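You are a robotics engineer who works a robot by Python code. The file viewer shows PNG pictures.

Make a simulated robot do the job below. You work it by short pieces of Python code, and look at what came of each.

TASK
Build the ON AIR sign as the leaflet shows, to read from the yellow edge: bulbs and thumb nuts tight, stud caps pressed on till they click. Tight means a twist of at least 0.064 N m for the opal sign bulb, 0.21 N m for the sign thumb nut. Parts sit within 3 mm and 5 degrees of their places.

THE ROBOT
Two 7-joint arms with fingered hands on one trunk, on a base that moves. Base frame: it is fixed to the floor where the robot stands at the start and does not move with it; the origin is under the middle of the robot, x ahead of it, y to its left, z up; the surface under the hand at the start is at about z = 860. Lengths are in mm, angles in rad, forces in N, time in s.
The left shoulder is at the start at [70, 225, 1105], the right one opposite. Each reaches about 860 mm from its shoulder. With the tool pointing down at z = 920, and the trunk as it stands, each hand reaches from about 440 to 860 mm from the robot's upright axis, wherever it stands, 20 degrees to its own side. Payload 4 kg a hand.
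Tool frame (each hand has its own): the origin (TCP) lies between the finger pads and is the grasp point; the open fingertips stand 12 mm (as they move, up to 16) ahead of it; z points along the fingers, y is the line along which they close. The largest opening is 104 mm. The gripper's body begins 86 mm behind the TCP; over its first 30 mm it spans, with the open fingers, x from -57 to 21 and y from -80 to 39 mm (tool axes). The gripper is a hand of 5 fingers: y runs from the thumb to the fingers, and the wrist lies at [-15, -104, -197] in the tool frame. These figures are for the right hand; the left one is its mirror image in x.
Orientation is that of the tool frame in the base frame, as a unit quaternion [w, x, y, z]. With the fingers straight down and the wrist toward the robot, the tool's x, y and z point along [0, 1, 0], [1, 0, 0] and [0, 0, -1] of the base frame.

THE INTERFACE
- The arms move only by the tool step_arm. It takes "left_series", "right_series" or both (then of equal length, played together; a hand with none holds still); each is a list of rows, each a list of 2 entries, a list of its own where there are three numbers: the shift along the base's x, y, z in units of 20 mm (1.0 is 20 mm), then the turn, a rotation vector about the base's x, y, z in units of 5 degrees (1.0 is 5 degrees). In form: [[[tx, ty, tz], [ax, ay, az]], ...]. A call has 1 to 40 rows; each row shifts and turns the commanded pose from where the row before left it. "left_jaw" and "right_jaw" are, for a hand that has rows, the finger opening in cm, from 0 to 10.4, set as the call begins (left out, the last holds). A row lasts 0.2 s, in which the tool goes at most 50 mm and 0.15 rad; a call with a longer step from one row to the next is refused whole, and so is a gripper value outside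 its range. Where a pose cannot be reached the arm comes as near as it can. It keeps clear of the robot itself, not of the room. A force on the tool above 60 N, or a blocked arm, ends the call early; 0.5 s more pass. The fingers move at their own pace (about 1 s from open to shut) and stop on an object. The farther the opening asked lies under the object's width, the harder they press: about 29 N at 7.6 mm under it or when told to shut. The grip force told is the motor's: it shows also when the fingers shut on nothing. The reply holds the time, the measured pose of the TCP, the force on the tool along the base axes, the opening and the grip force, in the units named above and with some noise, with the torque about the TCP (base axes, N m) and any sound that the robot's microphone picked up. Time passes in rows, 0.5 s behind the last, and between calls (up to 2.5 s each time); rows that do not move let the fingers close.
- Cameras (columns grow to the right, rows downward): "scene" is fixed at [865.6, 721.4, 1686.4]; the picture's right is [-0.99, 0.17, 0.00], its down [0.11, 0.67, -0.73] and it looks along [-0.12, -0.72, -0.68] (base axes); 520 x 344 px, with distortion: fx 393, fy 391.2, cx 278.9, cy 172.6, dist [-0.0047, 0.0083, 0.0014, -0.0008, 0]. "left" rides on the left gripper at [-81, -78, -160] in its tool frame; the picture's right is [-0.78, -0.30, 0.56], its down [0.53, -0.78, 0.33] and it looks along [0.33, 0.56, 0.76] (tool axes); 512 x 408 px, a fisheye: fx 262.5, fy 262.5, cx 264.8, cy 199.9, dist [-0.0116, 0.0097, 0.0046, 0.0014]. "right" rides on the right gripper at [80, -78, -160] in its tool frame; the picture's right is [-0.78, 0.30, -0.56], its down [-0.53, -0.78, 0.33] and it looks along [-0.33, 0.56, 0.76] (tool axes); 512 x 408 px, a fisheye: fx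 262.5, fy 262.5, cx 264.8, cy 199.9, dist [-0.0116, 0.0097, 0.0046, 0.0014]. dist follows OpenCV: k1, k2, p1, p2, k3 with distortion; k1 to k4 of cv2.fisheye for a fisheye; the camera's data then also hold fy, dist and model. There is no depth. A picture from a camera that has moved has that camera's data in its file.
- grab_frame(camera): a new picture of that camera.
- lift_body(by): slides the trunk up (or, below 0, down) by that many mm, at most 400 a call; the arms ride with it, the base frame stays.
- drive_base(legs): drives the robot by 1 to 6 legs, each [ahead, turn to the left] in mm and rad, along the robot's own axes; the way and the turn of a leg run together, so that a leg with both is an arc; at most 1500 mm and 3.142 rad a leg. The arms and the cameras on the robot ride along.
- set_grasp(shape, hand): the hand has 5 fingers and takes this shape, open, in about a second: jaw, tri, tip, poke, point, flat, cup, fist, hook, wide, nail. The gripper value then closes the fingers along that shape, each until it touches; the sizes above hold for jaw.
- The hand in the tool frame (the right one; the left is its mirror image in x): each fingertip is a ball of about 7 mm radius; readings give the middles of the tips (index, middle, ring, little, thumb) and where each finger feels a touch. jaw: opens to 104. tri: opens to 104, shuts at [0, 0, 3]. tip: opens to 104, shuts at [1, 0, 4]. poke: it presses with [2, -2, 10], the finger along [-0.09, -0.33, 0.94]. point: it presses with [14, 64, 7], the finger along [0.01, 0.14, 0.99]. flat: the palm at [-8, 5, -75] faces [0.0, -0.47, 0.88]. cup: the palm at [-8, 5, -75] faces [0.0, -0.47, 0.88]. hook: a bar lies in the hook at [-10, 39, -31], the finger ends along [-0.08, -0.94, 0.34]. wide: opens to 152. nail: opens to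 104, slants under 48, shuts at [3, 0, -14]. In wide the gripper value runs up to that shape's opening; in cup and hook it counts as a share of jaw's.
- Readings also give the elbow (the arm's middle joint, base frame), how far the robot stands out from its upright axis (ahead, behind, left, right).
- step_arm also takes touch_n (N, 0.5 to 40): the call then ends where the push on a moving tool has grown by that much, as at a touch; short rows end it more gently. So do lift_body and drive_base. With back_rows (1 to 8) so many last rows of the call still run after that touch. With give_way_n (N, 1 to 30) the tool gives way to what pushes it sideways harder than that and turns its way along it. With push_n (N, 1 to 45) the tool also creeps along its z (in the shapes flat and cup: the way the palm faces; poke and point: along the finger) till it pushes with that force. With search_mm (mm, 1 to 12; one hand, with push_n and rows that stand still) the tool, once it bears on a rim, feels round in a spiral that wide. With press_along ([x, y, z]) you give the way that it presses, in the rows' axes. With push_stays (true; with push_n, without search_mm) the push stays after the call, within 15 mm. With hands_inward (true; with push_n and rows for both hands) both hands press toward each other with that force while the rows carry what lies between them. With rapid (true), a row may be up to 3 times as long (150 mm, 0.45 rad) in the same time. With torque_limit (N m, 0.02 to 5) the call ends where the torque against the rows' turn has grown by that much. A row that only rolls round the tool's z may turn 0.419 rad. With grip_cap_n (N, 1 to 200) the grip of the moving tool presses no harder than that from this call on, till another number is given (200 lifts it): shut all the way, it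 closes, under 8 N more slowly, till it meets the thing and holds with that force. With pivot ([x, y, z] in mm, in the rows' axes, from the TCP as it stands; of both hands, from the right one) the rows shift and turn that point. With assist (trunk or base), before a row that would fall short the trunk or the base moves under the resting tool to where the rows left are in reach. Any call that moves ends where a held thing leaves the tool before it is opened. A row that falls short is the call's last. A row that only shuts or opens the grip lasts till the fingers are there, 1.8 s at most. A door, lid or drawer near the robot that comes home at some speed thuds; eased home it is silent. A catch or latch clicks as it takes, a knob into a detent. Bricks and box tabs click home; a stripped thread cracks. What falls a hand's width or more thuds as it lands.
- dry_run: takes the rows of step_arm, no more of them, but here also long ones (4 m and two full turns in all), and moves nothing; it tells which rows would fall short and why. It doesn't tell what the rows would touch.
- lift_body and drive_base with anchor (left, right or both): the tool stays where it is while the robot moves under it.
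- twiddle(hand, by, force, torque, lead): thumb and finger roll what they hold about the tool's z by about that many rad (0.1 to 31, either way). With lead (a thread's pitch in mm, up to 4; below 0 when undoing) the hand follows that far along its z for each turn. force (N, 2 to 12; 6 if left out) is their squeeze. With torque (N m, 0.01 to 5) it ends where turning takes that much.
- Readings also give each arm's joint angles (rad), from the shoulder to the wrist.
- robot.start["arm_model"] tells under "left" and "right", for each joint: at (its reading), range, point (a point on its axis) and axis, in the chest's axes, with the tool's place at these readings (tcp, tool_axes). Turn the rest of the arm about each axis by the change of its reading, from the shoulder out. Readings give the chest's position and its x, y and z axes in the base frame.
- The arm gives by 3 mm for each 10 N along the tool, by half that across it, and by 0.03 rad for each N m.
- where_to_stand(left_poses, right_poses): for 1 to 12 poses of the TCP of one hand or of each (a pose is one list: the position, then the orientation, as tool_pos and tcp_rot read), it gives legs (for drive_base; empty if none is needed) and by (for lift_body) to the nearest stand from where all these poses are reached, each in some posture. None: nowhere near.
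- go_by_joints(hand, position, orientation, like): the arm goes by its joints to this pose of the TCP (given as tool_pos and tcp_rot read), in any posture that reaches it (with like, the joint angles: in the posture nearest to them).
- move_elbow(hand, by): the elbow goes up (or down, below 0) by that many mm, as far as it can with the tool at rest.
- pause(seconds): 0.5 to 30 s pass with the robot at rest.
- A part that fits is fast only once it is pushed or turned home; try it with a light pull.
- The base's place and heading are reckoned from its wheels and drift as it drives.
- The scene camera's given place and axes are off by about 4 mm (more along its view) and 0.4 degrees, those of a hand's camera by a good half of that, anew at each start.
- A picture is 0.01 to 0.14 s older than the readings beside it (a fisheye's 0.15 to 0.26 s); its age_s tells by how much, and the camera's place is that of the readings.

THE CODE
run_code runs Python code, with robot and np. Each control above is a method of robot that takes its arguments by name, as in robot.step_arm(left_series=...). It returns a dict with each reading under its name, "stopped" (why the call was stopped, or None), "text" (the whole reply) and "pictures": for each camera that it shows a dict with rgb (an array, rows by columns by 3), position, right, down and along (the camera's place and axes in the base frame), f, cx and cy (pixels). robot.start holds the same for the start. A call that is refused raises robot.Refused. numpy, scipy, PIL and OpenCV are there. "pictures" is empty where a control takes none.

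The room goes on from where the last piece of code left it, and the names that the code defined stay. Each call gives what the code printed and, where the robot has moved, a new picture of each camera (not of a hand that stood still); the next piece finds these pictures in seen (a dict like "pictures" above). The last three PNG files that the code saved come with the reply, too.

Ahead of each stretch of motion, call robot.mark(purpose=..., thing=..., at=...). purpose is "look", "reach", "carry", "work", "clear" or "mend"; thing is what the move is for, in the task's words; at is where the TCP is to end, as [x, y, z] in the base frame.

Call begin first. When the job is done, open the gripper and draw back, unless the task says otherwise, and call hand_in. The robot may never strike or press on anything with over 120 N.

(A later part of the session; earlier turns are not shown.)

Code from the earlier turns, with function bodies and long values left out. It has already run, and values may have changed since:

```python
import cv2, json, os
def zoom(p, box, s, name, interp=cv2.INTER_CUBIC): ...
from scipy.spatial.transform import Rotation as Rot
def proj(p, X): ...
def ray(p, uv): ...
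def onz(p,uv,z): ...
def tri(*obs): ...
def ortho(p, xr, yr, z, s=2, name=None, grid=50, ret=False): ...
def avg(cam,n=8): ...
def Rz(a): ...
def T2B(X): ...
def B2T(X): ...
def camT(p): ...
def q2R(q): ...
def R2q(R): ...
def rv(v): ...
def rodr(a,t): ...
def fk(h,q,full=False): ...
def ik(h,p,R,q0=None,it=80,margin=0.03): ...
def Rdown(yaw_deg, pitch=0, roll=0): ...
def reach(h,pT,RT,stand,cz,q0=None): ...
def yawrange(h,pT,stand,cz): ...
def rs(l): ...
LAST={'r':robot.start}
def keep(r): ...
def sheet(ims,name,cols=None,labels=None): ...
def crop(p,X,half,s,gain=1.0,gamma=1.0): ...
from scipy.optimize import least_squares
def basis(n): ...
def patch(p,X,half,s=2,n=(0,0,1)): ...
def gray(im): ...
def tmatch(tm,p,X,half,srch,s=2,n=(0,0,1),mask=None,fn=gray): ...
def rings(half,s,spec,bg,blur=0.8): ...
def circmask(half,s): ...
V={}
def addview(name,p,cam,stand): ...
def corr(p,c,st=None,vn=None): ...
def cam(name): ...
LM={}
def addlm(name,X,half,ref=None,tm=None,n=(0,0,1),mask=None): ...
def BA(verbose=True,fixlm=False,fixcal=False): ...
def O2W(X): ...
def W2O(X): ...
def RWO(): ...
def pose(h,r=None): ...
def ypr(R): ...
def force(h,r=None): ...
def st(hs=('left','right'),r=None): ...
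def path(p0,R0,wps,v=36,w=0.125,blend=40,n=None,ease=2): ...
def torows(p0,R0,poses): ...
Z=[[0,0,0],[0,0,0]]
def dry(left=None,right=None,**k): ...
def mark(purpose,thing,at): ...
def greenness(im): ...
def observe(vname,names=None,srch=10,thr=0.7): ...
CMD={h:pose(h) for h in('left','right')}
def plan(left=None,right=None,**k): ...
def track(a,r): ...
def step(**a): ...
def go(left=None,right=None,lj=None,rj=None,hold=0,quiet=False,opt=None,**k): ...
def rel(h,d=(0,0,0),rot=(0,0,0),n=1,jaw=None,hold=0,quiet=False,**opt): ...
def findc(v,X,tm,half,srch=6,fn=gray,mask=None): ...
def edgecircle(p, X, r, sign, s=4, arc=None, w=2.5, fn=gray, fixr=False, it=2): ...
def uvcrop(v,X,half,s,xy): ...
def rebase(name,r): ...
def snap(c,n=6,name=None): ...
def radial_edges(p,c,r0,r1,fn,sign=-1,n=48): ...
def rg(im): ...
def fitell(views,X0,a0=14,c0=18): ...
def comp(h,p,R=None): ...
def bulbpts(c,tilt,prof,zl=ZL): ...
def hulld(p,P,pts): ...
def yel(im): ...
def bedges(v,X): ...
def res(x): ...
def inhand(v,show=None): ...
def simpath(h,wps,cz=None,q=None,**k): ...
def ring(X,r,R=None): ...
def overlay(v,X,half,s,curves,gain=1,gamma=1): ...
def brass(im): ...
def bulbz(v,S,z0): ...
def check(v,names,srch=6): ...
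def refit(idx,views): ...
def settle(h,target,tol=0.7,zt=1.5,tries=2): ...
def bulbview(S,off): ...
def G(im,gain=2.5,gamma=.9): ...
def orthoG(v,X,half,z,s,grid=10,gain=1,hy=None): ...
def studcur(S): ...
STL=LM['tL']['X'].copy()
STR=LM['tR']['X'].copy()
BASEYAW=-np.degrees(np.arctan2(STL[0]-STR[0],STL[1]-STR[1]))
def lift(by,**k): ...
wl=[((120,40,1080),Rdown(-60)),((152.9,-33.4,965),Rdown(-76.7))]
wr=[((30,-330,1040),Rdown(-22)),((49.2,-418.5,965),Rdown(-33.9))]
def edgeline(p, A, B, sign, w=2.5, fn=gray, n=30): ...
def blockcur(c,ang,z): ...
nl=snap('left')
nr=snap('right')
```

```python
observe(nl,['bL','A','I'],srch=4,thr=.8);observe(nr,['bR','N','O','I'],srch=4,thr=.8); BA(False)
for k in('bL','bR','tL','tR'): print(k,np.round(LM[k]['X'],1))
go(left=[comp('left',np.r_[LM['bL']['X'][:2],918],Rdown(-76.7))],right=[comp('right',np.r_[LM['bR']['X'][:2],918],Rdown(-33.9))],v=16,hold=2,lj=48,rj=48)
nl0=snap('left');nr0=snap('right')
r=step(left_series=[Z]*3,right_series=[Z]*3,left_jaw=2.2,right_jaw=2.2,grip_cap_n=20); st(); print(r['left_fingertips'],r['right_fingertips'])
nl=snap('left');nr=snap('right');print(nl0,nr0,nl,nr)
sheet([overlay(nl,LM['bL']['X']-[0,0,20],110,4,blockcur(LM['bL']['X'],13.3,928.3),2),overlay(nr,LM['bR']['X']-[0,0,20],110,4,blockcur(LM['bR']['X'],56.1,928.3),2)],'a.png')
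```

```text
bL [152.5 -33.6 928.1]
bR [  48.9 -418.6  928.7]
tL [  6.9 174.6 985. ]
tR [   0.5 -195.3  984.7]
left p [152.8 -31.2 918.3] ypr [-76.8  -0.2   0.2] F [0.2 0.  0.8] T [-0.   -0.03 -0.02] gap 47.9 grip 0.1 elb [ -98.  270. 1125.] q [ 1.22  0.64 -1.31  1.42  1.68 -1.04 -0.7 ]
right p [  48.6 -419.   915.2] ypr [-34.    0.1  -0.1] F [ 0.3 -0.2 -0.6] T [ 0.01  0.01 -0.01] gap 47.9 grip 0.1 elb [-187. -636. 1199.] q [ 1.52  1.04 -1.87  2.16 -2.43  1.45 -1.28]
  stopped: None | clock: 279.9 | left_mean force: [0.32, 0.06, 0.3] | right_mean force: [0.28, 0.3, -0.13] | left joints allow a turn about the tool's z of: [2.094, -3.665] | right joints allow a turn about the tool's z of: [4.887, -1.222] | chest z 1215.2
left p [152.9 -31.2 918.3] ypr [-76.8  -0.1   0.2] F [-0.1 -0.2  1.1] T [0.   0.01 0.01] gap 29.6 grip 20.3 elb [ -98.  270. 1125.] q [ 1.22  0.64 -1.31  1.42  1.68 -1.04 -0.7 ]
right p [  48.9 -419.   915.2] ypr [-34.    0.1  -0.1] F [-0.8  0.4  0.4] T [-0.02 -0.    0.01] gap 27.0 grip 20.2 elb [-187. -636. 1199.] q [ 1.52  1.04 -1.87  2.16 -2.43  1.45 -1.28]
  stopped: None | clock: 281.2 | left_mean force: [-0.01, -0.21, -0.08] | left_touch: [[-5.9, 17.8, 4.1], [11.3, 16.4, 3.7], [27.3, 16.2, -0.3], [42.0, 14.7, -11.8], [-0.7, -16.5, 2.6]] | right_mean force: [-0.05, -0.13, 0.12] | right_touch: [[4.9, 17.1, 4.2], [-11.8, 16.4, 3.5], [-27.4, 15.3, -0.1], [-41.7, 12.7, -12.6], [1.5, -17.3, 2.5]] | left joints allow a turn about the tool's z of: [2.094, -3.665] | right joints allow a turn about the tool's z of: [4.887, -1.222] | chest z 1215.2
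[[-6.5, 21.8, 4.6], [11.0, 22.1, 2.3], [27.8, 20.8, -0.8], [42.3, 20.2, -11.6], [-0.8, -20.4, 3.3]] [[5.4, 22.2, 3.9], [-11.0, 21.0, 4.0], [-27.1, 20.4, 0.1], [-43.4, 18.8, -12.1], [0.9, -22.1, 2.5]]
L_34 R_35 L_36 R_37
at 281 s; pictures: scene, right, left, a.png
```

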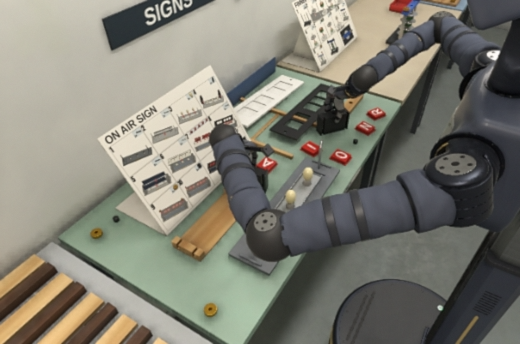

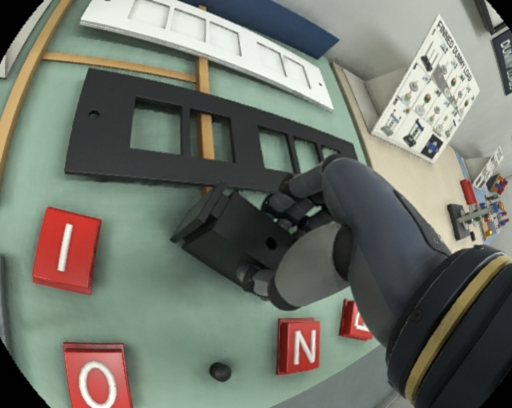

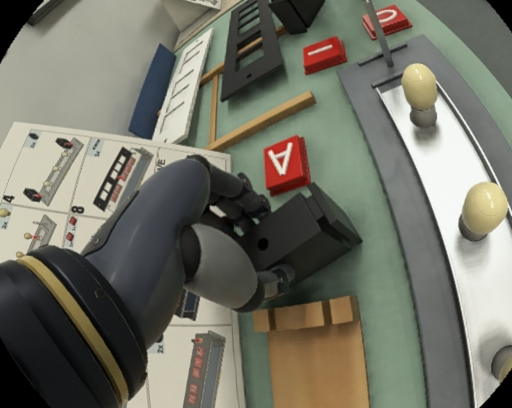

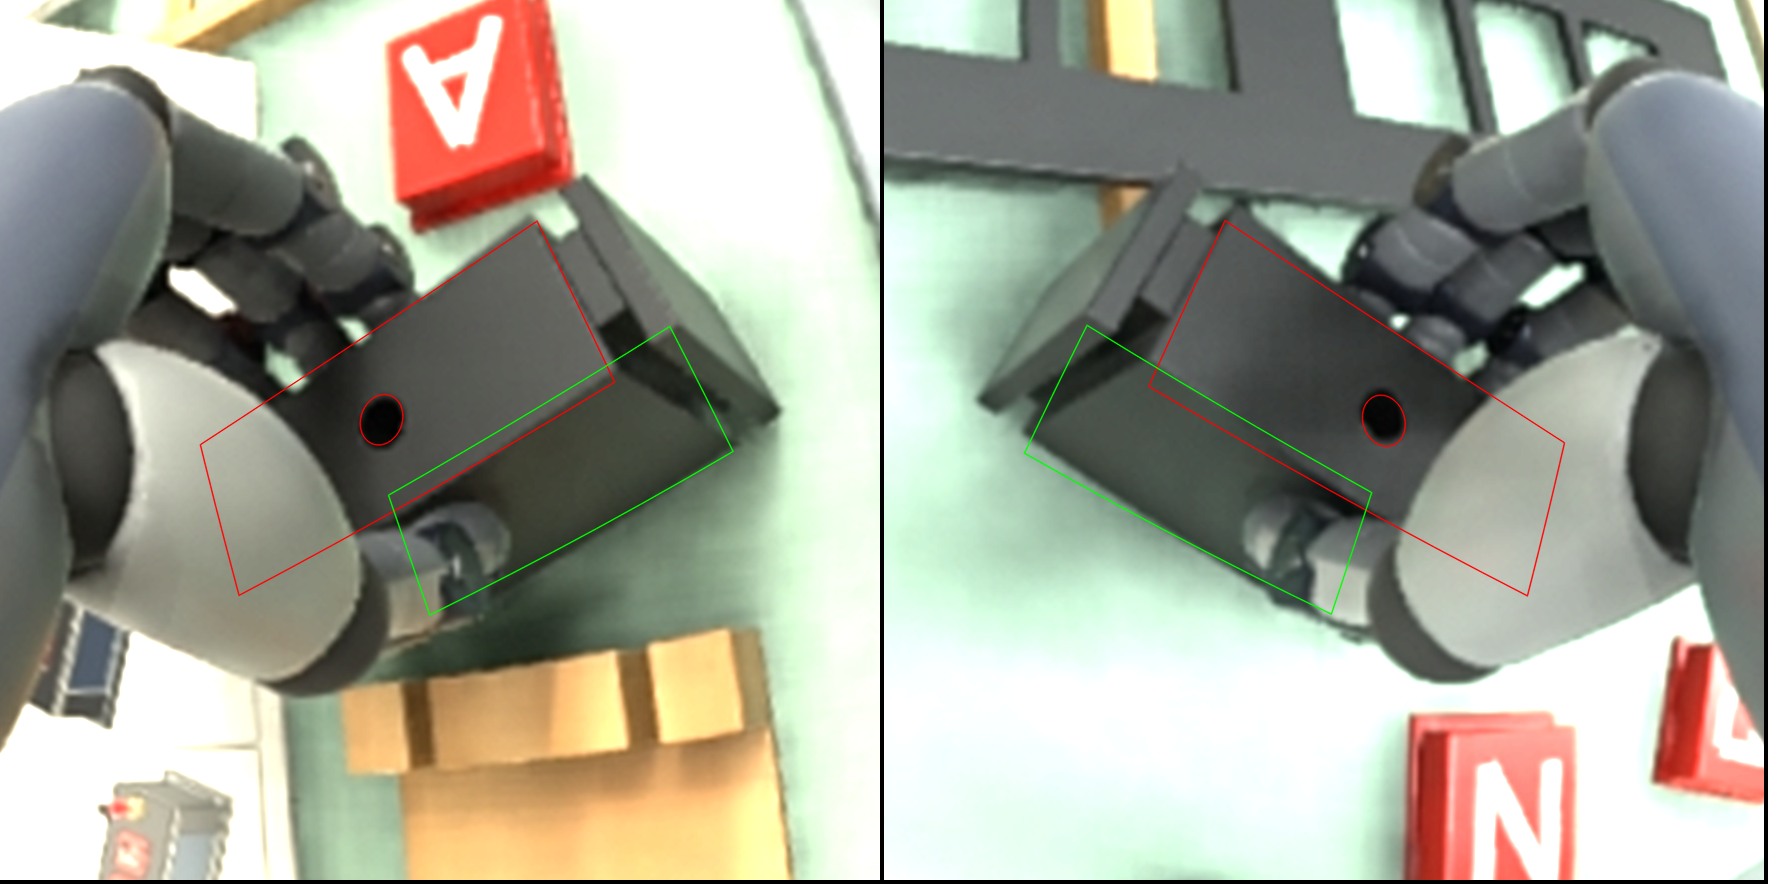

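```python
for k in('bL','bR'): LM[k]['gone']=True
STL=LM['tL']['X'].copy();STR=LM['tR']['X'].copy()
mark('carry','end block',(STL[0],STL[1],930))
pl=CMD['left'][0];pr=CMD['right'][0]
wl=[((pl[0],pl[1],1000),),((110,50,1065),Rdown(-84)),((STL[0],STL[1],1065),Rdown(-91))]
wr=[((pr[0],pr[1],1000),),((35,-340,1065),Rdown(-58)),((STR[0],STR[1],1065),Rdown(-91))]
dry(left=wl,right=wr)
go(left=wl,right=wr,v=30,hold=2)
r=keep(robot.pause(seconds=0.5)); st()
nl=snap('left');nr=snap('right');print(nl,nr)
```

```text
13 rows: every row is in reach
left fingertips at the last pose, as now bent (base frame): [[794.0, 122.0, 1062.0], [807.0, 111.0, 1063.0], [821.0, 101.0, 1066.0], [832.0, 93.0, 1078.0], [826.0, 152.0, 1063.0]]
right fingertips at the last pose, as now bent (base frame): [[563.0, -168.0, 1063.0], [552.0, -157.0, 1063.0], [540.0, -145.0, 1067.0], [529.0, -134.0, 1079.0], [589.0, -131.0, 1064.0]]
left p [   7.8  172.8 1065.5] ypr [-91.    0.1   0. ] F [ 0.3  0.6 -2.5] T [-0.02 -0.01 -0.02] gap 28.9 grip 19.9 elb [-254.  402. 1196.] q [ 1.3   1.3  -1.1   1.81  2.12 -1.47 -1.06]
right p [   1.2 -196.2 1066. ] ypr [-90.8   0.1  -0.2] F [ 0.1 -0.7 -2.1] T [-0.01  0.   -0.02] gap 27.1 grip 19.8 elb [ -78. -376. 1374.] q [ 2.09  0.1  -1.99  1.73 -1.17  1.82 -0.14]
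  stopped: None | clock: 284.6 | left_mean force: [-0.09, 0.09, -1.39] | left_touch: [[-5.6, 18.4, 3.8], [11.3, 17.3, 3.4], [26.8, 15.7, -0.4], [40.8, 14.4, -11.3], [0.6, -17.3, 2.9]] | right_mean force: [-0.3, 0.25, -1.64] | right_touch: [[5.7, 17.8, 4.6], [-10.1, 16.0, 3.6], [-26.8, 14.9, -0.2], [-41.5, 13.7, -11.6], [0.3, -18.0, 3.1]] | left joints allow a turn about the tool's z of: [2.269, -3.665] | right joints allow a turn about the tool's z of: [3.491, -2.618] | chest z 1216.3
left p [   7.7  173.  1065.4] ypr [-90.9   0.1   0. ] F [ 0.2  0.1 -1.1] T [-0.01  0.02 -0.01] gap 28.9 grip 19.8 elb [-254.  402. 1196.] q [ 1.3   1.3  -1.1   1.81  2.12 -1.47 -1.06]
right p [   1.2 -196.1 1066.1] ypr [-90.7   0.1  -0.2] F [-0.2 -0.1 -2.2] T [ 0.03 -0.04  0.  ] gap 26.4 grip 18.6 elb [ -77. -373. 1373.] q [ 2.09  0.1  -1.99  1.73 -1.17  1.82 -0.14]
  stopped: None | clock: 285.1 | left_mean force: [-0.26, 0.08, -1.43] | left_touch: [[-6.9, 17.5, 3.8], [11.1, 16.9, 2.6], [26.7, 16.3, 1.0], [41.4, 14.0, -12.5], [-0.4, -16.5, 3.0]] | right_mean force: [-0.46, -0.65, -1.73] | right_touch: [[5.6, 16.8, 3.8], [-10.0, 16.4, 4.0], [-26.4, 15.3, -0.4], [-42.4, 13.7, -12.2], [0.0, -17.7, 3.3]] | chest z 1216.3
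L_38 R_39
at 285 s; pictures: scene, right, left
```

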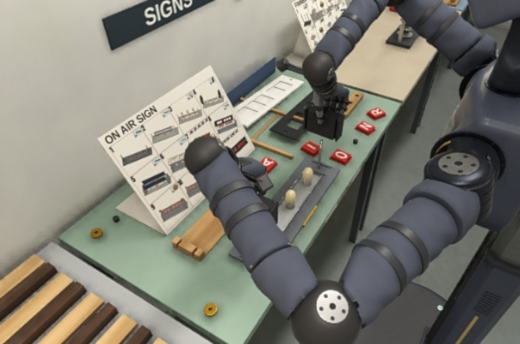

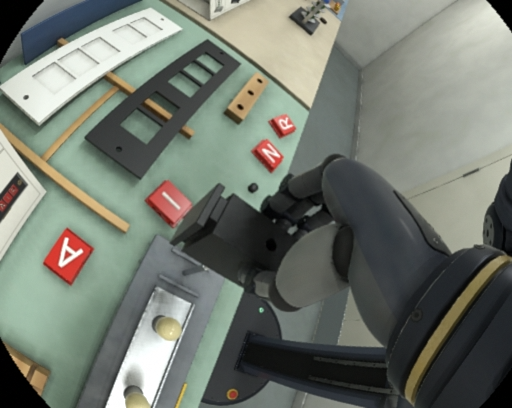

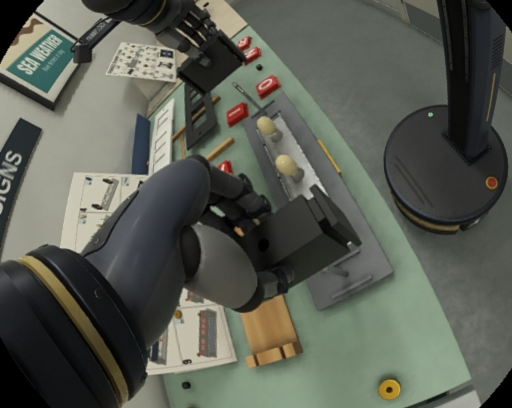

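```python
def seg(A,B,n=10): return np.linspace(A,B,n)
def edge_obs(p,P,T,w,fn=gray,sign=0,minw=0.15):
    # P points (n,3), T tangents; returns image edge points and normals
    uv=proj(p,P); d=proj(p,P+T*0.5)-uv; d/=np.linalg.norm(d,axis=1)[:,None]; nr_=np.stack([-d[:,1],d[:,0]],-1)
    t=np.arange(-w,w+.01,.1); img=fn(p['rgb']); I=0
    for a in(-1,0,1):
        Gp=(uv[:,None]+d[:,None]*a+nr_[:,None]*t[None,:,None]).astype(np.float32); I=I+cv2.remap(img,Gp[...,0],Gp[...,1],cv2.INTER_CUBIC)
    I=cv2.GaussianBlur(I/3,(0,0),sigmaX=4,sigmaY=.01,borderType=cv2.BORDER_REPLICATE); g=np.gradient(I,axis=1); g=np.abs(g) if sign==0 else g*sign
    g=g*np.exp(-.5*(t/(w*.9))**2); j=g.argmax(1); H,W=img.shape
    ok=(j>1)&(j<len(t)-2)&(g.max(1)>minw)&(uv[:,0]>3)&(uv[:,0]<W-3)&(uv[:,1]>3)&(uv[:,1]<H-3)
    return uv+nr_*t[j][:,None],nr_,ok
def lg(im): return np.log(gray(im)+10)*60
def wirefit(model,x0,sig,ws=(5,3,2,1.5),fn=lg,show=None,minw=.15):
    # model(x) -> list of (picture, points(n,3)); x0 start, sig prior widths
    x=np.array(x0,float); x0=np.array(x0,float); sig=np.array(sig,float)
    for w in ws:
        O=[]
        for p,P in model(x):
            T=np.gradient(P,axis=0); T/=np.linalg.norm(T,axis=1)[:,None]; O.append(edge_obs(p,P,T,w,fn,minw=minw))
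        def res(x):
            o=[]
            for (p,P),(e,n_,ok) in zip(model(x),O):
                r=(((proj(p,P)-e)*n_).sum(1))[ok]/.4; o.append(np.sign(r)*np.sqrt(np.log1p(r*r/(w*.5)**2)*(w*.5)**2))
            return np.concatenate(o+[(x-x0)/sig])
        f=least_squares(res,x); x=f.x
    sd=np.sqrt(np.diag(np.linalg.inv(f.jac.T@f.jac)))
    ims=[]
    if show:
        M=model(x); done=[]
        for p,_ in M:
            if any(p is q for q in done): continue
            done.append(p); U=np.concatenate([proj(p,P) for q,P in M if q is p]); lo=np.maximum(U.min(0)-12,0).astype(int); hi=np.minimum(U.max(0)+12,p['rgb'].shape[1::-1]).astype(int); s=show/max(hi-lo)
            im=cv2.resize(G(p['rgb'][lo[1]:hi[1],lo[0]:hi[0]],1.0,.6),None,fx=s,fy=s,interpolation=cv2.INTER_CUBIC)
            for (q,P),(e,n_,ok) in zip(M,O):
                if q is not p: continue
                cv2.polylines(im,[np.int32(((proj(p,P)-lo+.5)*s-.5)*16)],False,(255,0,0),1,cv2.LINE_AA,4)
                for u in e[ok]: cv2.circle(im,tuple(np.int32((u-lo+.5)*s).tolist()),2,(0,255,255),-1)
            ims.append(im)
    return x,sd,ims
def RPY(yaw,rx,ry): return rv([np.radians(rx),np.radians(ry),0])@Rz(np.radians(yaw))
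def blockedges(p,c,R,D):
    a,b,e,H=D; loc=R.T@(p['position']-c); sx=np.sign(loc[0]); sy=np.sign(loc[1])
    E=[seg((16,-b,0),(a-2,-b,0)),seg((8,b,0),(a-2,b,0)),seg((8,b,-H),(a-2,b,-H)),seg((e,-b,-10),(e,-b,-H+3)),seg((e,b,-10),(e,b,-H+3),6),seg((e,-b+2,-H),(e,b-2,-H)),seg((a,-b+2,0),(a,b-2,0),6),seg((a,b,-6),(a,b,-H+3),6),ring((0,0,0),4.6)[::2]]
    return [(p,(P*[sx,sy,1])@R.T+c) for P in E]
PV={v:cam(v) for v in(nl0,nr0,'L_32','R_33',nl,nr)}
def m0(x):
    o=[]
    for vs,k in(((nl0,'L_32'),0),((nr0,'R_33'),4)):
        for v in vs: o+=blockedges(PV[v],x[k:k+3],Rz(np.radians(x[k+3])),x[8:12])
    return o
x,sd,ims=wirefit(m0,np.r_[LM['bL']['X'],13.3,LM['bR']['X'],56.1,41.3,16.6,52,68],[1,1,1,1]*2+[1,.7,2,1.5],ws=(3,2,1.5),show=450)
print(np.round(x,2),np.round(sd,2)); BD=x[8:12].copy()
BLK={}
for v,h,dz in((nl,'left',10),(nr,'right',13.2)):
    p,R=V[v]['pose']; c0=p+[0,0,dz]
    x,sd,im=wirefit(lambda x:blockedges(PV[v],x[:3],RPY(*x[3:6]),BD),np.r_[c0,-1+(2 if h=='left' else -2.5),0,0],[2,2,.5,3,2,2],ws=(6,4,2.5,1.5),show=450); ims+=im
    Rb=RPY(*x[3:6]); print(h,np.round(x,2),np.round(sd,2),'bottom',np.round(x[:3]+Rb@[0,0,-BD[3]],1)); BLK[h]=(R.T@(x[:3]-p),R.T@Rb)
sheet(ims,'a.png',3); print(STL,STR)
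```

```text
[ 152.46  -33.16  928.35   13.14   49.33 -418.61  928.57   56.25   41.7    16.6    53.73   69.67] [0.22 0.16 0.39 0.13 0.1  0.27 0.4  0.15 0.14 0.05 0.15 0.35]
left [   6.4   172.84 1075.59    2.35   -0.39   -1.14] [0.13 0.17 0.32 0.16 0.13 0.13] bottom [   7.8  172.4 1005.9]
right [   1.76 -196.21 1078.81   -3.35   -0.02    0.3 ] [0.15 0.19 0.32 0.17 0.13 0.15] bottom [   1.4 -196.2 1009.1]
[  6.91795551 174.58050399 984.98129422] [   0.52489523 -195.27604393  984.7354541 ]
at 285 s; pictures: a.png
```

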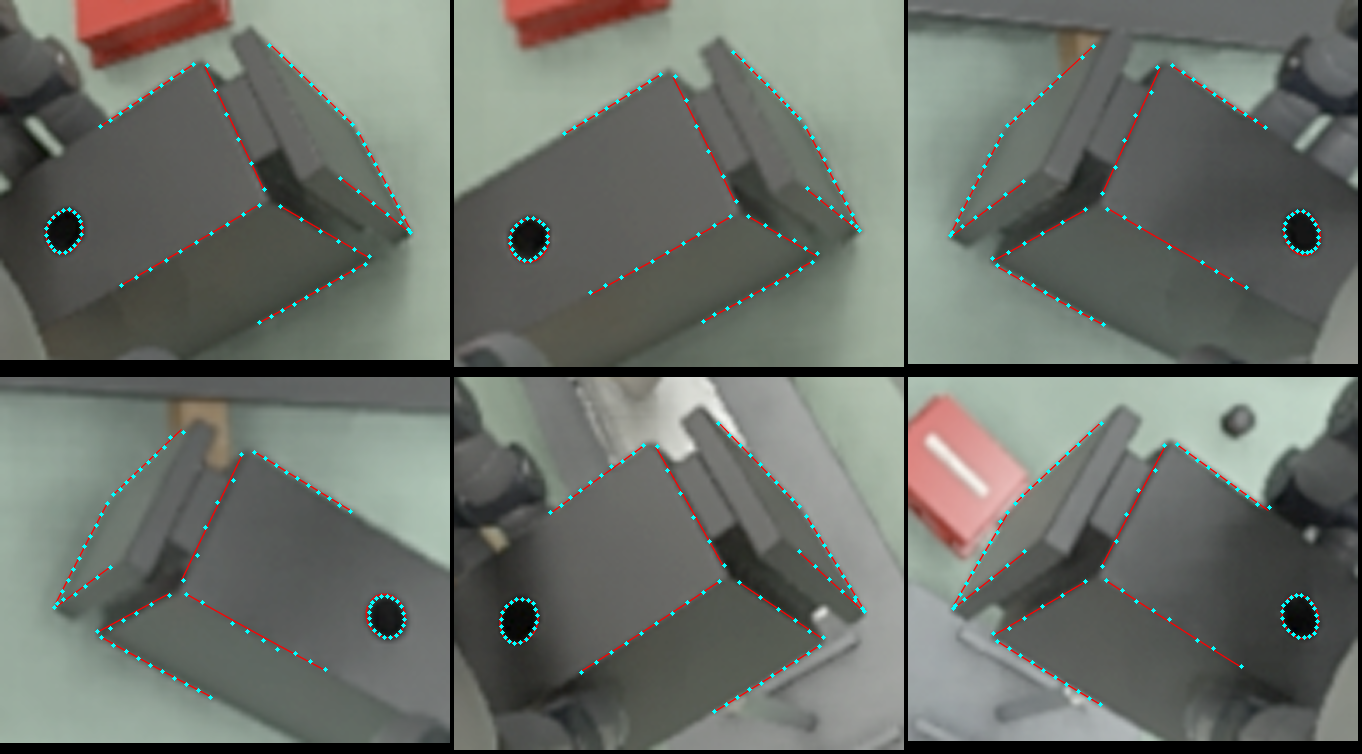

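```python
def toolfor(HP,c,Rp):
    Rt=Rp@HP[1].T; return np.array(c,float)-Rt@HP[0],Rt
def partpose(h,HP):
    p,R=pose(h); return p+R@HP[0],R@HP[1]
def wait(n=1):
    for i in range(n): keep(robot.pause(seconds=0.5))
def err(h,tg):
    p,R=pose(h); return tg[0]-p,Rot.from_matrix(tg[1]@R.T).as_rotvec(degrees=True)
def nudge(T,gain=0.85,hold=2,tol=.6,atol=.3,zt=2):
    a={}
    for h,tg in T.items():
        e,w=err(h,tg)
        if np.abs(e[:2]).max()>tol or np.abs(w).max()>atol or abs(e[2])>zt:
            M=RWO(); a[h+'_series']=[[(M@e*gain/20).tolist(),(M@w*gain/5).tolist()]]+[Z]*hold
    if a: step(**a)
    for h,tg in T.items(): e,w=err(h,tg); print(h,'moved' if h+'_series' in a else 'ok','err',np.round(e,1),np.round(w,2))
RB=Rz(np.radians(BASEYAW))
T={'left':toolfor(BLK['left'],STL+[0,0,5+69.7],RB),'right':toolfor(BLK['right'],STR+[0,0,5+69.7],RB)}
go(left=[T['left']],right=[T['right']],v=10,hold=2)
nudge(T)
nl=snap('left');nr=snap('right');print(nl,nr)
check(nl,['nut1','O','I']);check(nr,['A','I','N','kL'])
sc=lambda S:[(ring(np.r_[S[:2],z],3.6),(255,0,0)) for z in(872,900,930,960,984)]
sheet([overlay(nl,np.r_[STL[:2],920],30,10,sc(STL),1.5),overlay(nr,np.r_[STR[:2],920],30,10,sc(STR),1.5),overlay(nl,np.r_[STR[:2],990],30,10,sc(STR)+blockcur(partpose('right',BLK['right'])[0],BASEYAW,partpose('right',BLK['right'])[0][2]),1.5)],'a.png')
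```

```text
left p [   8.8  174.4 1049.9] ypr [-94.5  -0.3  -1. ] F [ 0.8  0.8 -0.5] T [0.   0.01 0.  ] gap 28.8 grip 19.7 elb [-244.  402. 1195.] q [ 1.28  1.27 -1.12  1.77  2.11 -1.5  -1.12]
right p [   0.1 -195.6 1048.2] ypr [-88.6   0.2  -0.3] F [-0.6  0.1 -1.4] T [ 0.03 -0.    0.  ] gap 26.5 grip 18.6 elb [ -69. -375. 1363.] q [ 2.06  0.09 -2.    1.76 -1.21  1.79 -0.14]
  stopped: None | clock: 286.6 | left_mean force: [-0.18, 0.11, -1.98] | left_touch: [[-5.4, 17.7, 3.9], [10.7, 15.7, 2.9], [27.2, 15.8, -0.2], [42.8, 15.7, -11.4], [0.4, -17.8, 2.9]] | right_mean force: [-0.14, 0.22, -1.74] | right_touch: [[6.0, 17.2, 4.1], [-9.8, 16.2, 3.7], [-27.4, 14.5, 0.5], [-42.2, 14.2, -12.2], [0.5, -18.2, 3.2]] | left joints allow a turn about the tool's z of: [2.269, -3.665] | right joints allow a turn about the tool's z of: [3.491, -2.618] | chest z 1216.3
left moved err [ 1.5 -0.4 -0.5] [-0.04  0.   -0.4 ]
right moved err [-0.3  1.4 -0.5] [-0.03  0.17 -0.17]
L_40 R_41
L_40 nut1 [-0.7 -0.4]
L_40 O [0.3 0.3]
L_40 I [-0.5  0.1]
R_41 A [-0.  -1.1]
R_41 I [-0.2 -1.1]
R_41 N [ 0.8 -0.2]
R_41 kL [ 0.3 -1.1]
at 287 s; pictures: scene, right, left, a.png
```

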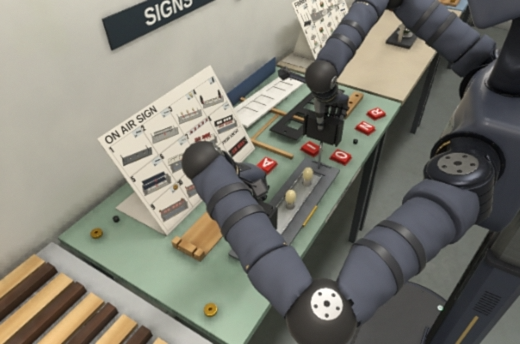

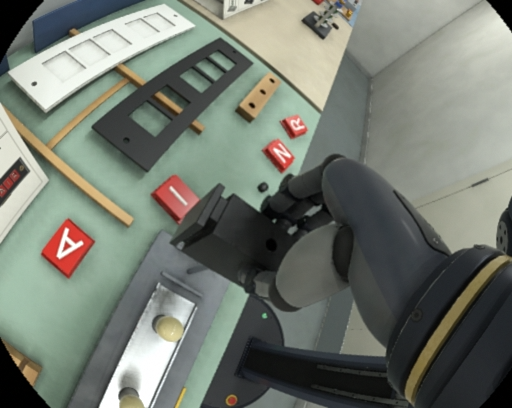

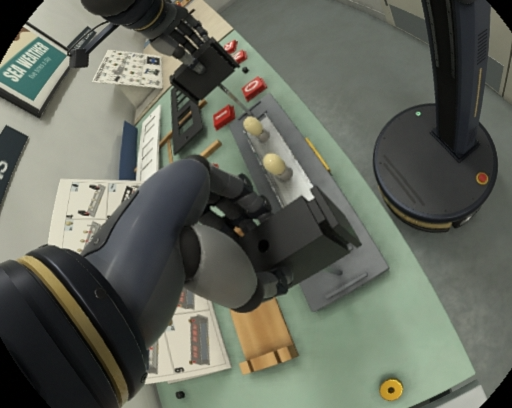

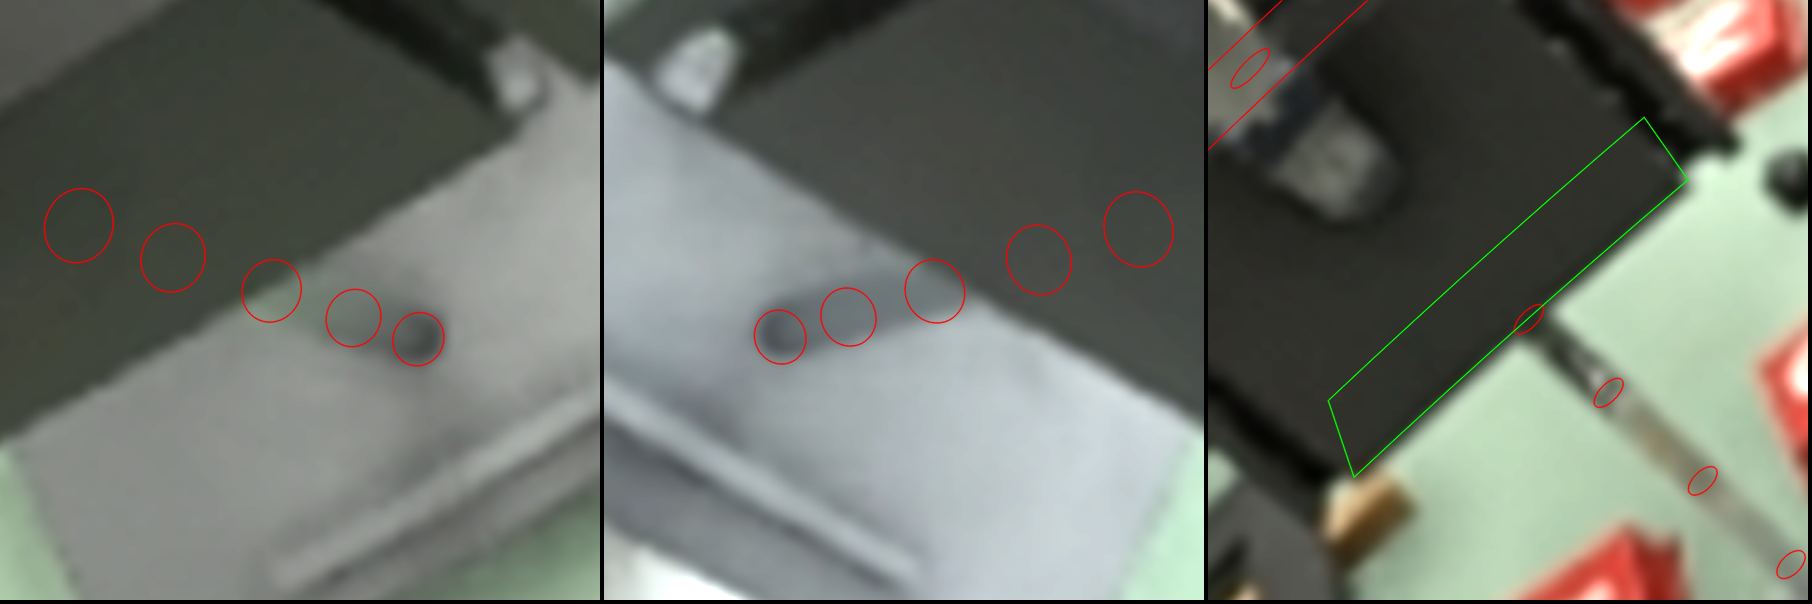

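```python
wait(); eL=err('left',T['left'])[0]; eR=err('right',T['right'])[0]; print(eL,eR)
def rows(d,n,rot=(0,0,0)): M=RWO(); return [[(M@np.array(d,float)/20/n).tolist(),(M@np.array(rot,float)/5/n).tolist()]]*n
r=step(left_series=rows((eL[0]*.6,eL[1]*.6,-2),1)+rows((0,0,-18),6),right_series=rows((eR[0]*.6,eR[1]*.5,-2),1)+rows((0,0,-18),6),touch_n=3); st()
for h in T: print(h,np.round(err(h,T[h])[0],1))
```

```text
[ 1.6006961  -0.44121104 -0.43426434] [-0.27365026  1.39256383 -0.48206446]
left p [   7.8  175.3 1030.4] ypr [-93.9  -0.3  -1.1] F [ 0.3 -0.  -1.5] T [0. 0. 0.] gap 28.1 grip 20.2 elb [-247.  401. 1186.] q [ 1.23  1.28 -1.13  1.78  2.09 -1.45 -1.14]
right p [   0.4 -194.5 1027.9] ypr [-88.1   0.    0.3] F [-0.1  0.4 -2.1] T [-0.03  0.01  0.01] gap 26.8 grip 18.4 elb [ -68. -372. 1354.] q [ 2.03  0.08 -2.02  1.77 -1.25  1.76 -0.12]
  stopped: None | clock: 289.7 | left_touch: [[-6.6, 16.9, 4.3], [11.0, 17.0, 3.9], [26.8, 16.5, 0.5], [41.6, 13.9, -11.3], [-0.3, -17.5, 2.7]] | right_touch: [[5.6, 17.0, 3.8], [-11.1, 17.0, 3.3], [-27.0, 15.1, 0.0], [-42.0, 14.3, -12.3], [-0.1, -18.1, 2.6]] | left joints allow a turn about the tool's z of: [2.269, -3.84] | right joints allow a turn about the tool's z of: [3.491, -2.443] | chest z 1216.3
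left [ 0.2 -0.5 19.1]
right [-0.4 -0.7 18.8]
at 290 s; pictures: scene, right, left
```

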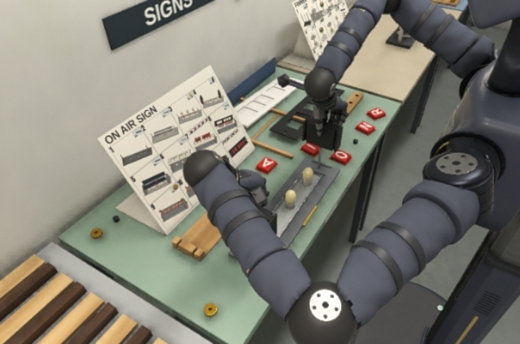

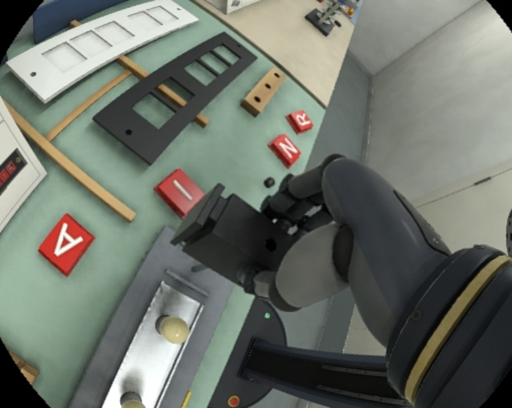

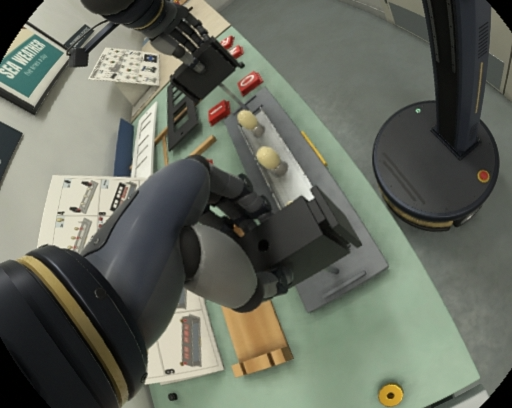

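```python
r=step(left_series=rows((0,0,-104),21,(0,0,-0.3)),right_series=rows((0,-0.3,-104),21,(0,0,-0.3)),touch_n=5); st()
for h in T: c,R=partpose(h,BLK[h]); print(h,'block top',np.round(c,1),'bottom z',round(c[2]-69.7,1),np.round(Rot.from_matrix(R).as_rotvec(degrees=True),1))
```

```text
left p [   8.6  175.7 1013.8] ypr [-93.9  -0.3  -1.1] F [ 0.6  0.8 -2.4] T [ 0.   -0.04 -0.01] gap 28.5 grip 19.9 elb [-249.  404. 1184.] q [ 1.2   1.28 -1.14  1.78  2.08 -1.42 -1.17]
right p [   1.4 -195.7 1013.6] ypr [-88.1  -0.1   0.2] F [ 0.2  0.3 -0.1] T [ 0.02 -0.01  0.01] gap 26.8 grip 19.2 elb [ -66. -364. 1348.] q [ 2.01  0.07 -2.05  1.77 -1.26  1.72 -0.12]
  stopped: stopped in row 5 (right hand): the force on the tool changed by as much as was asked; the commanded pose now lies on the row's line, as far along as the tool got | clock: 291.2 | left_touch: [[-5.5, 17.8, 4.7], [12.0, 15.7, 3.4], [26.7, 16.3, -0.6], [41.5, 14.8, -11.6], [-0.2, -16.7, 2.8]] | right_touch: [[7.7, 17.0, 4.0], [-11.7, 15.7, 4.4], [-26.9, 14.6, -0.7], [-42.5, 14.8, -12.4], [-1.6, -18.2, 2.7]] | left joints allow a turn about the tool's z of: [2.269, -3.491] | right joints allow a turn about the tool's z of: [3.491, -2.443] | stopped in row 5 (right hand): the force on the tool changed by as much as was asked; the commanded pose now lies on the row's line, as far along as the tool got | chest z 1216.1
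left block top [   7.4  175.4 1024. ] bottom z 954.3 [ 0.  -0.  -0.6]
right block top [   1.9 -195.8 1026.3] bottom z 956.6 [ 0.1 -0.1 -0.8]
at 291 s; pictures: scene, right, left
```

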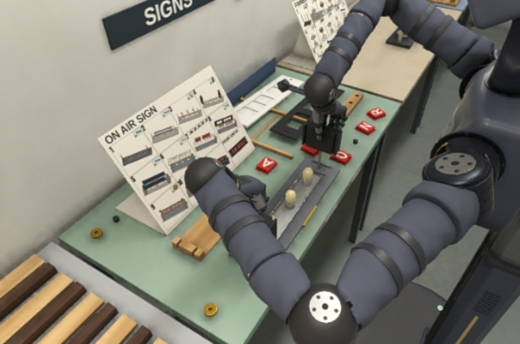

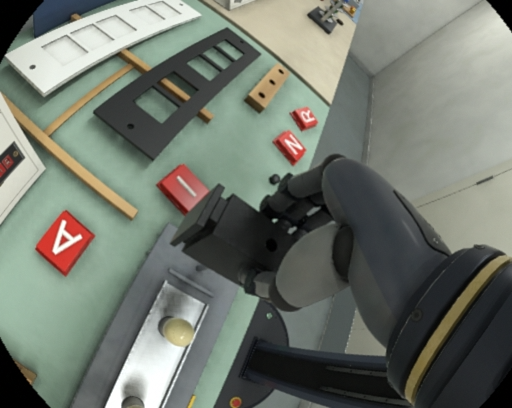

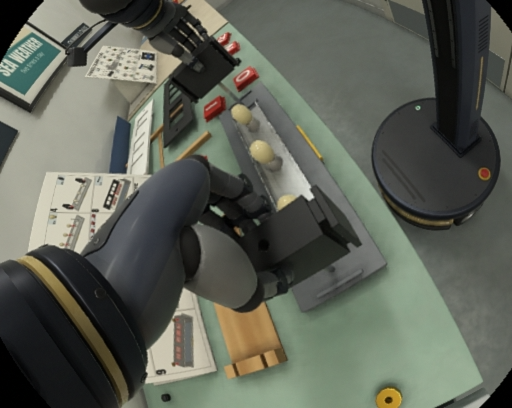

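```python
r=step(left_series=rows((-0.3,-0.5,0),1)+rows((0,0,-88),18),right_series=rows((-1.2,0.5,0),1)+rows((0,0,-90),18),touch_n=6); st()
for h in T: c,R=partpose(h,BLK[h]); print(h,'block top',np.round(c,1),'bottom z',round(c[2]-69.7,1),np.round(Rot.from_matrix(R).as_rotvec(degrees=True),1))
```

```text
left p [  7.7 173.8 932.6] ypr [-93.9  -0.3  -1.1] F [ 0.9  0.3 -0.7] T [ 0.03 -0.    0.02] gap 28.5 grip 19.8 elb [-247.  399. 1159.] q [ 1.04  1.26 -1.18  1.74  2.01 -1.27 -1.28]
right p [  -1.4 -195.9  928.9] ypr [-88.1   0.    0.3] F [-0.1 -1.  -1.7] T [-0.01  0.02  0.04] gap 26.7 grip 17.2 elb [ -44. -356. 1292.] q [ 1.84  0.03 -2.13  1.73 -1.39  1.64 -0.04]
  stopped: stopped in row 19 (left hand): the force on the tool changed by as much as was asked; the commanded pose now lies on the row's line, as far along as the tool got | clock: 295.7 | left_touch: [[-6.2, 16.4, 4.2], [10.8, 15.8, 3.1], [26.7, 14.8, -0.3], [42.1, 14.8, -12.1], [-0.3, -17.1, 3.4]] | right_touch: [[6.8, 17.3, 3.9], [-10.6, 16.0, 3.9], [-26.4, 14.2, -0.4], [-42.0, 14.7, -13.0], [0.0, -17.3, 3.5]] | left joints allow a turn about the tool's z of: [2.269, -3.491] | right joints allow a turn about the tool's z of: [3.316, -2.618] | stopped in row 19 (left hand): the force on the tool changed by as much as was asked; the commanded pose now lies on the row's line, as far along as the tool got | chest z 1214.9
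left block top [  6.5 173.5 942.8] bottom z 873.1 [ 0.  -0.  -0.6]
right block top [  -0.9 -195.9  941.6] bottom z 871.9 [ 0.  -0.2 -0.8]
at 296 s; pictures: scene, right, left
```

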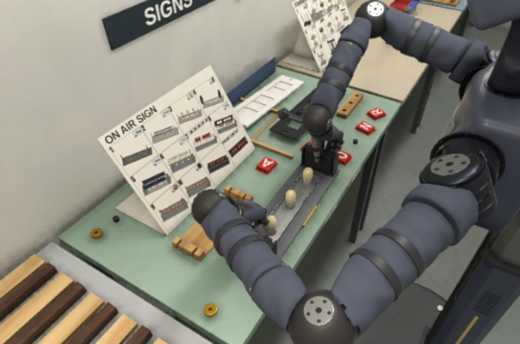

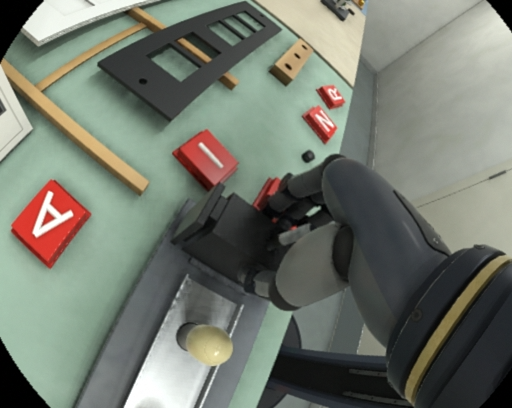

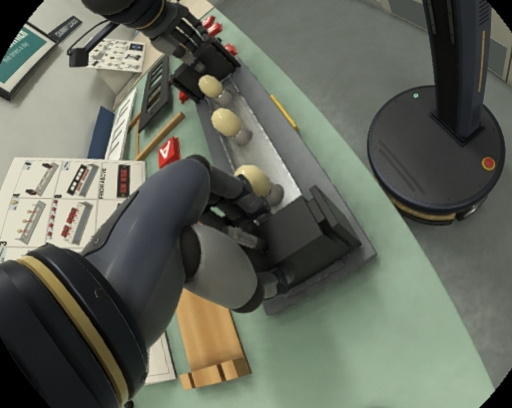

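```python
r=step(right_series=rows((0.8,0.3,-4),2),touch_n=4); st('right')
mark('clear','end block',(7,174,1030))
step(left_series=[Z]*2,right_series=[Z]*2,left_jaw=5.2,right_jaw=5.2)
pl=CMD['left'][0];pr=CMD['right'][0]
go(left=[((pl[0],pl[1],1015),)],right=[((pr[0],pr[1],1015),)],v=26,hold=3)
wait()
nl=snap('left');nr=snap('right');print(nl,nr)
check(nl,['nut1','O','I','A']);check(nr,['A','I','N','kL'])
PV={v:cam(v) for v in(nl,nr)}; ims=[]; SEAT={}
for v,S,h in((nl,STL,'L'),(nr,STR,'R')):
    x,sd,im=wirefit(lambda x:blockedges(PV[v],x[:3],RPY(*x[3:6]),BD)[:-1],np.r_[S[:2],941.5,-1,0,0],[1.5,1.5,3,2,1,1],ws=(3,2,1.5),show=500); ims+=im; print(np.round(x,2),np.round(sd,2)); SEAT[h]=x
sheet(ims,'a.png')
sheet([ortho(cam(v),(340,560),(-740,-100),861,2,grid=20) for v in('R_33',nr,'R_4')],'b.png',1)
```

```text
right p [  -0.8 -195.9  928.6] ypr [-88.1   0.    0.3] F [ 0.2 -1.2 -2.4] T [-0.02 -0.    0.  ] gap 27.1 grip 17.7 elb [ -44. -356. 1292.] q [ 1.84  0.03 -2.13  1.73 -1.39  1.64 -0.04]
  stopped: stopped in row 2 (right hand): the force on the tool changed by as much as was asked; the commanded pose now lies on the row's line, as far along as the tool got | clock: 296.8 | left_touch: [[-6.0, 16.4, 3.4], [11.4, 15.9, 2.5], [27.1, 14.3, -0.3], [41.4, 14.5, -12.4], [1.0, -16.3, 1.9]] | right_touch: [[5.7, 17.3, 3.9], [-10.5, 16.1, 4.0], [-27.8, 15.2, 0.1], [-42.1, 14.3, -13.3], [-1.6, -16.9, 2.9]] | right joints allow a turn about the tool's z of: [3.316, -2.618] | stopped in row 2 (right hand): the force on the tool changed by as much as was asked; the commanded pose now lies on the row's line, as far along as the tool got | chest z 1215.0
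left p [   8.7  175.1 1014.9] ypr [-93.9  -0.3  -1.1] F [ 0.7  0.2 -0.1] T [0.01 0.01 0.  ] gap 51.5 grip 0.1 elb [-248.  404. 1177.] q [ 1.16  1.27 -1.09  1.78  2.07 -1.44 -1.16]
right p [  -1.3 -193.5 1015.6] ypr [-88.1  -0.1   0.2] F [-0.2 -0.5  0.4] T [0. 0. 0.] gap 51.7 grip 0.1 elb [ -60. -369. 1338.] q [ 1.99  0.08 -2.01  1.77 -1.27  1.76 -0.1 ]
  stopped: None | clock: 300.2 | left_mean force: [-0.2, -0.22, 0.2] | right_mean force: [0.14, -0.16, -0.33] | left joints allow a turn about the tool's z of: [2.269, -3.491] | right joints allow a turn about the tool's z of: [3.491, -2.443] | chest z 1215.1
L_42 R_43
L_42 nut1 [-0.4 -0.1]
R_43 A [-0.4 -0.5]
R_43 I [ 0.1 -0.8]
R_43 N [0.9 0.9]
R_43 kL [-0.2  0.5]
[  7.89 174.42 942.5   -0.62   0.57   0.18] [0.19 0.39 1.08 0.28 0.2  0.19]
[   0.1  -195.42  941.65   -1.56    0.36   -0.35] [0.23 0.44 1.1  0.3  0.2  0.21]
at 301 s; pictures: scene, right, left, a.png, b.png
```

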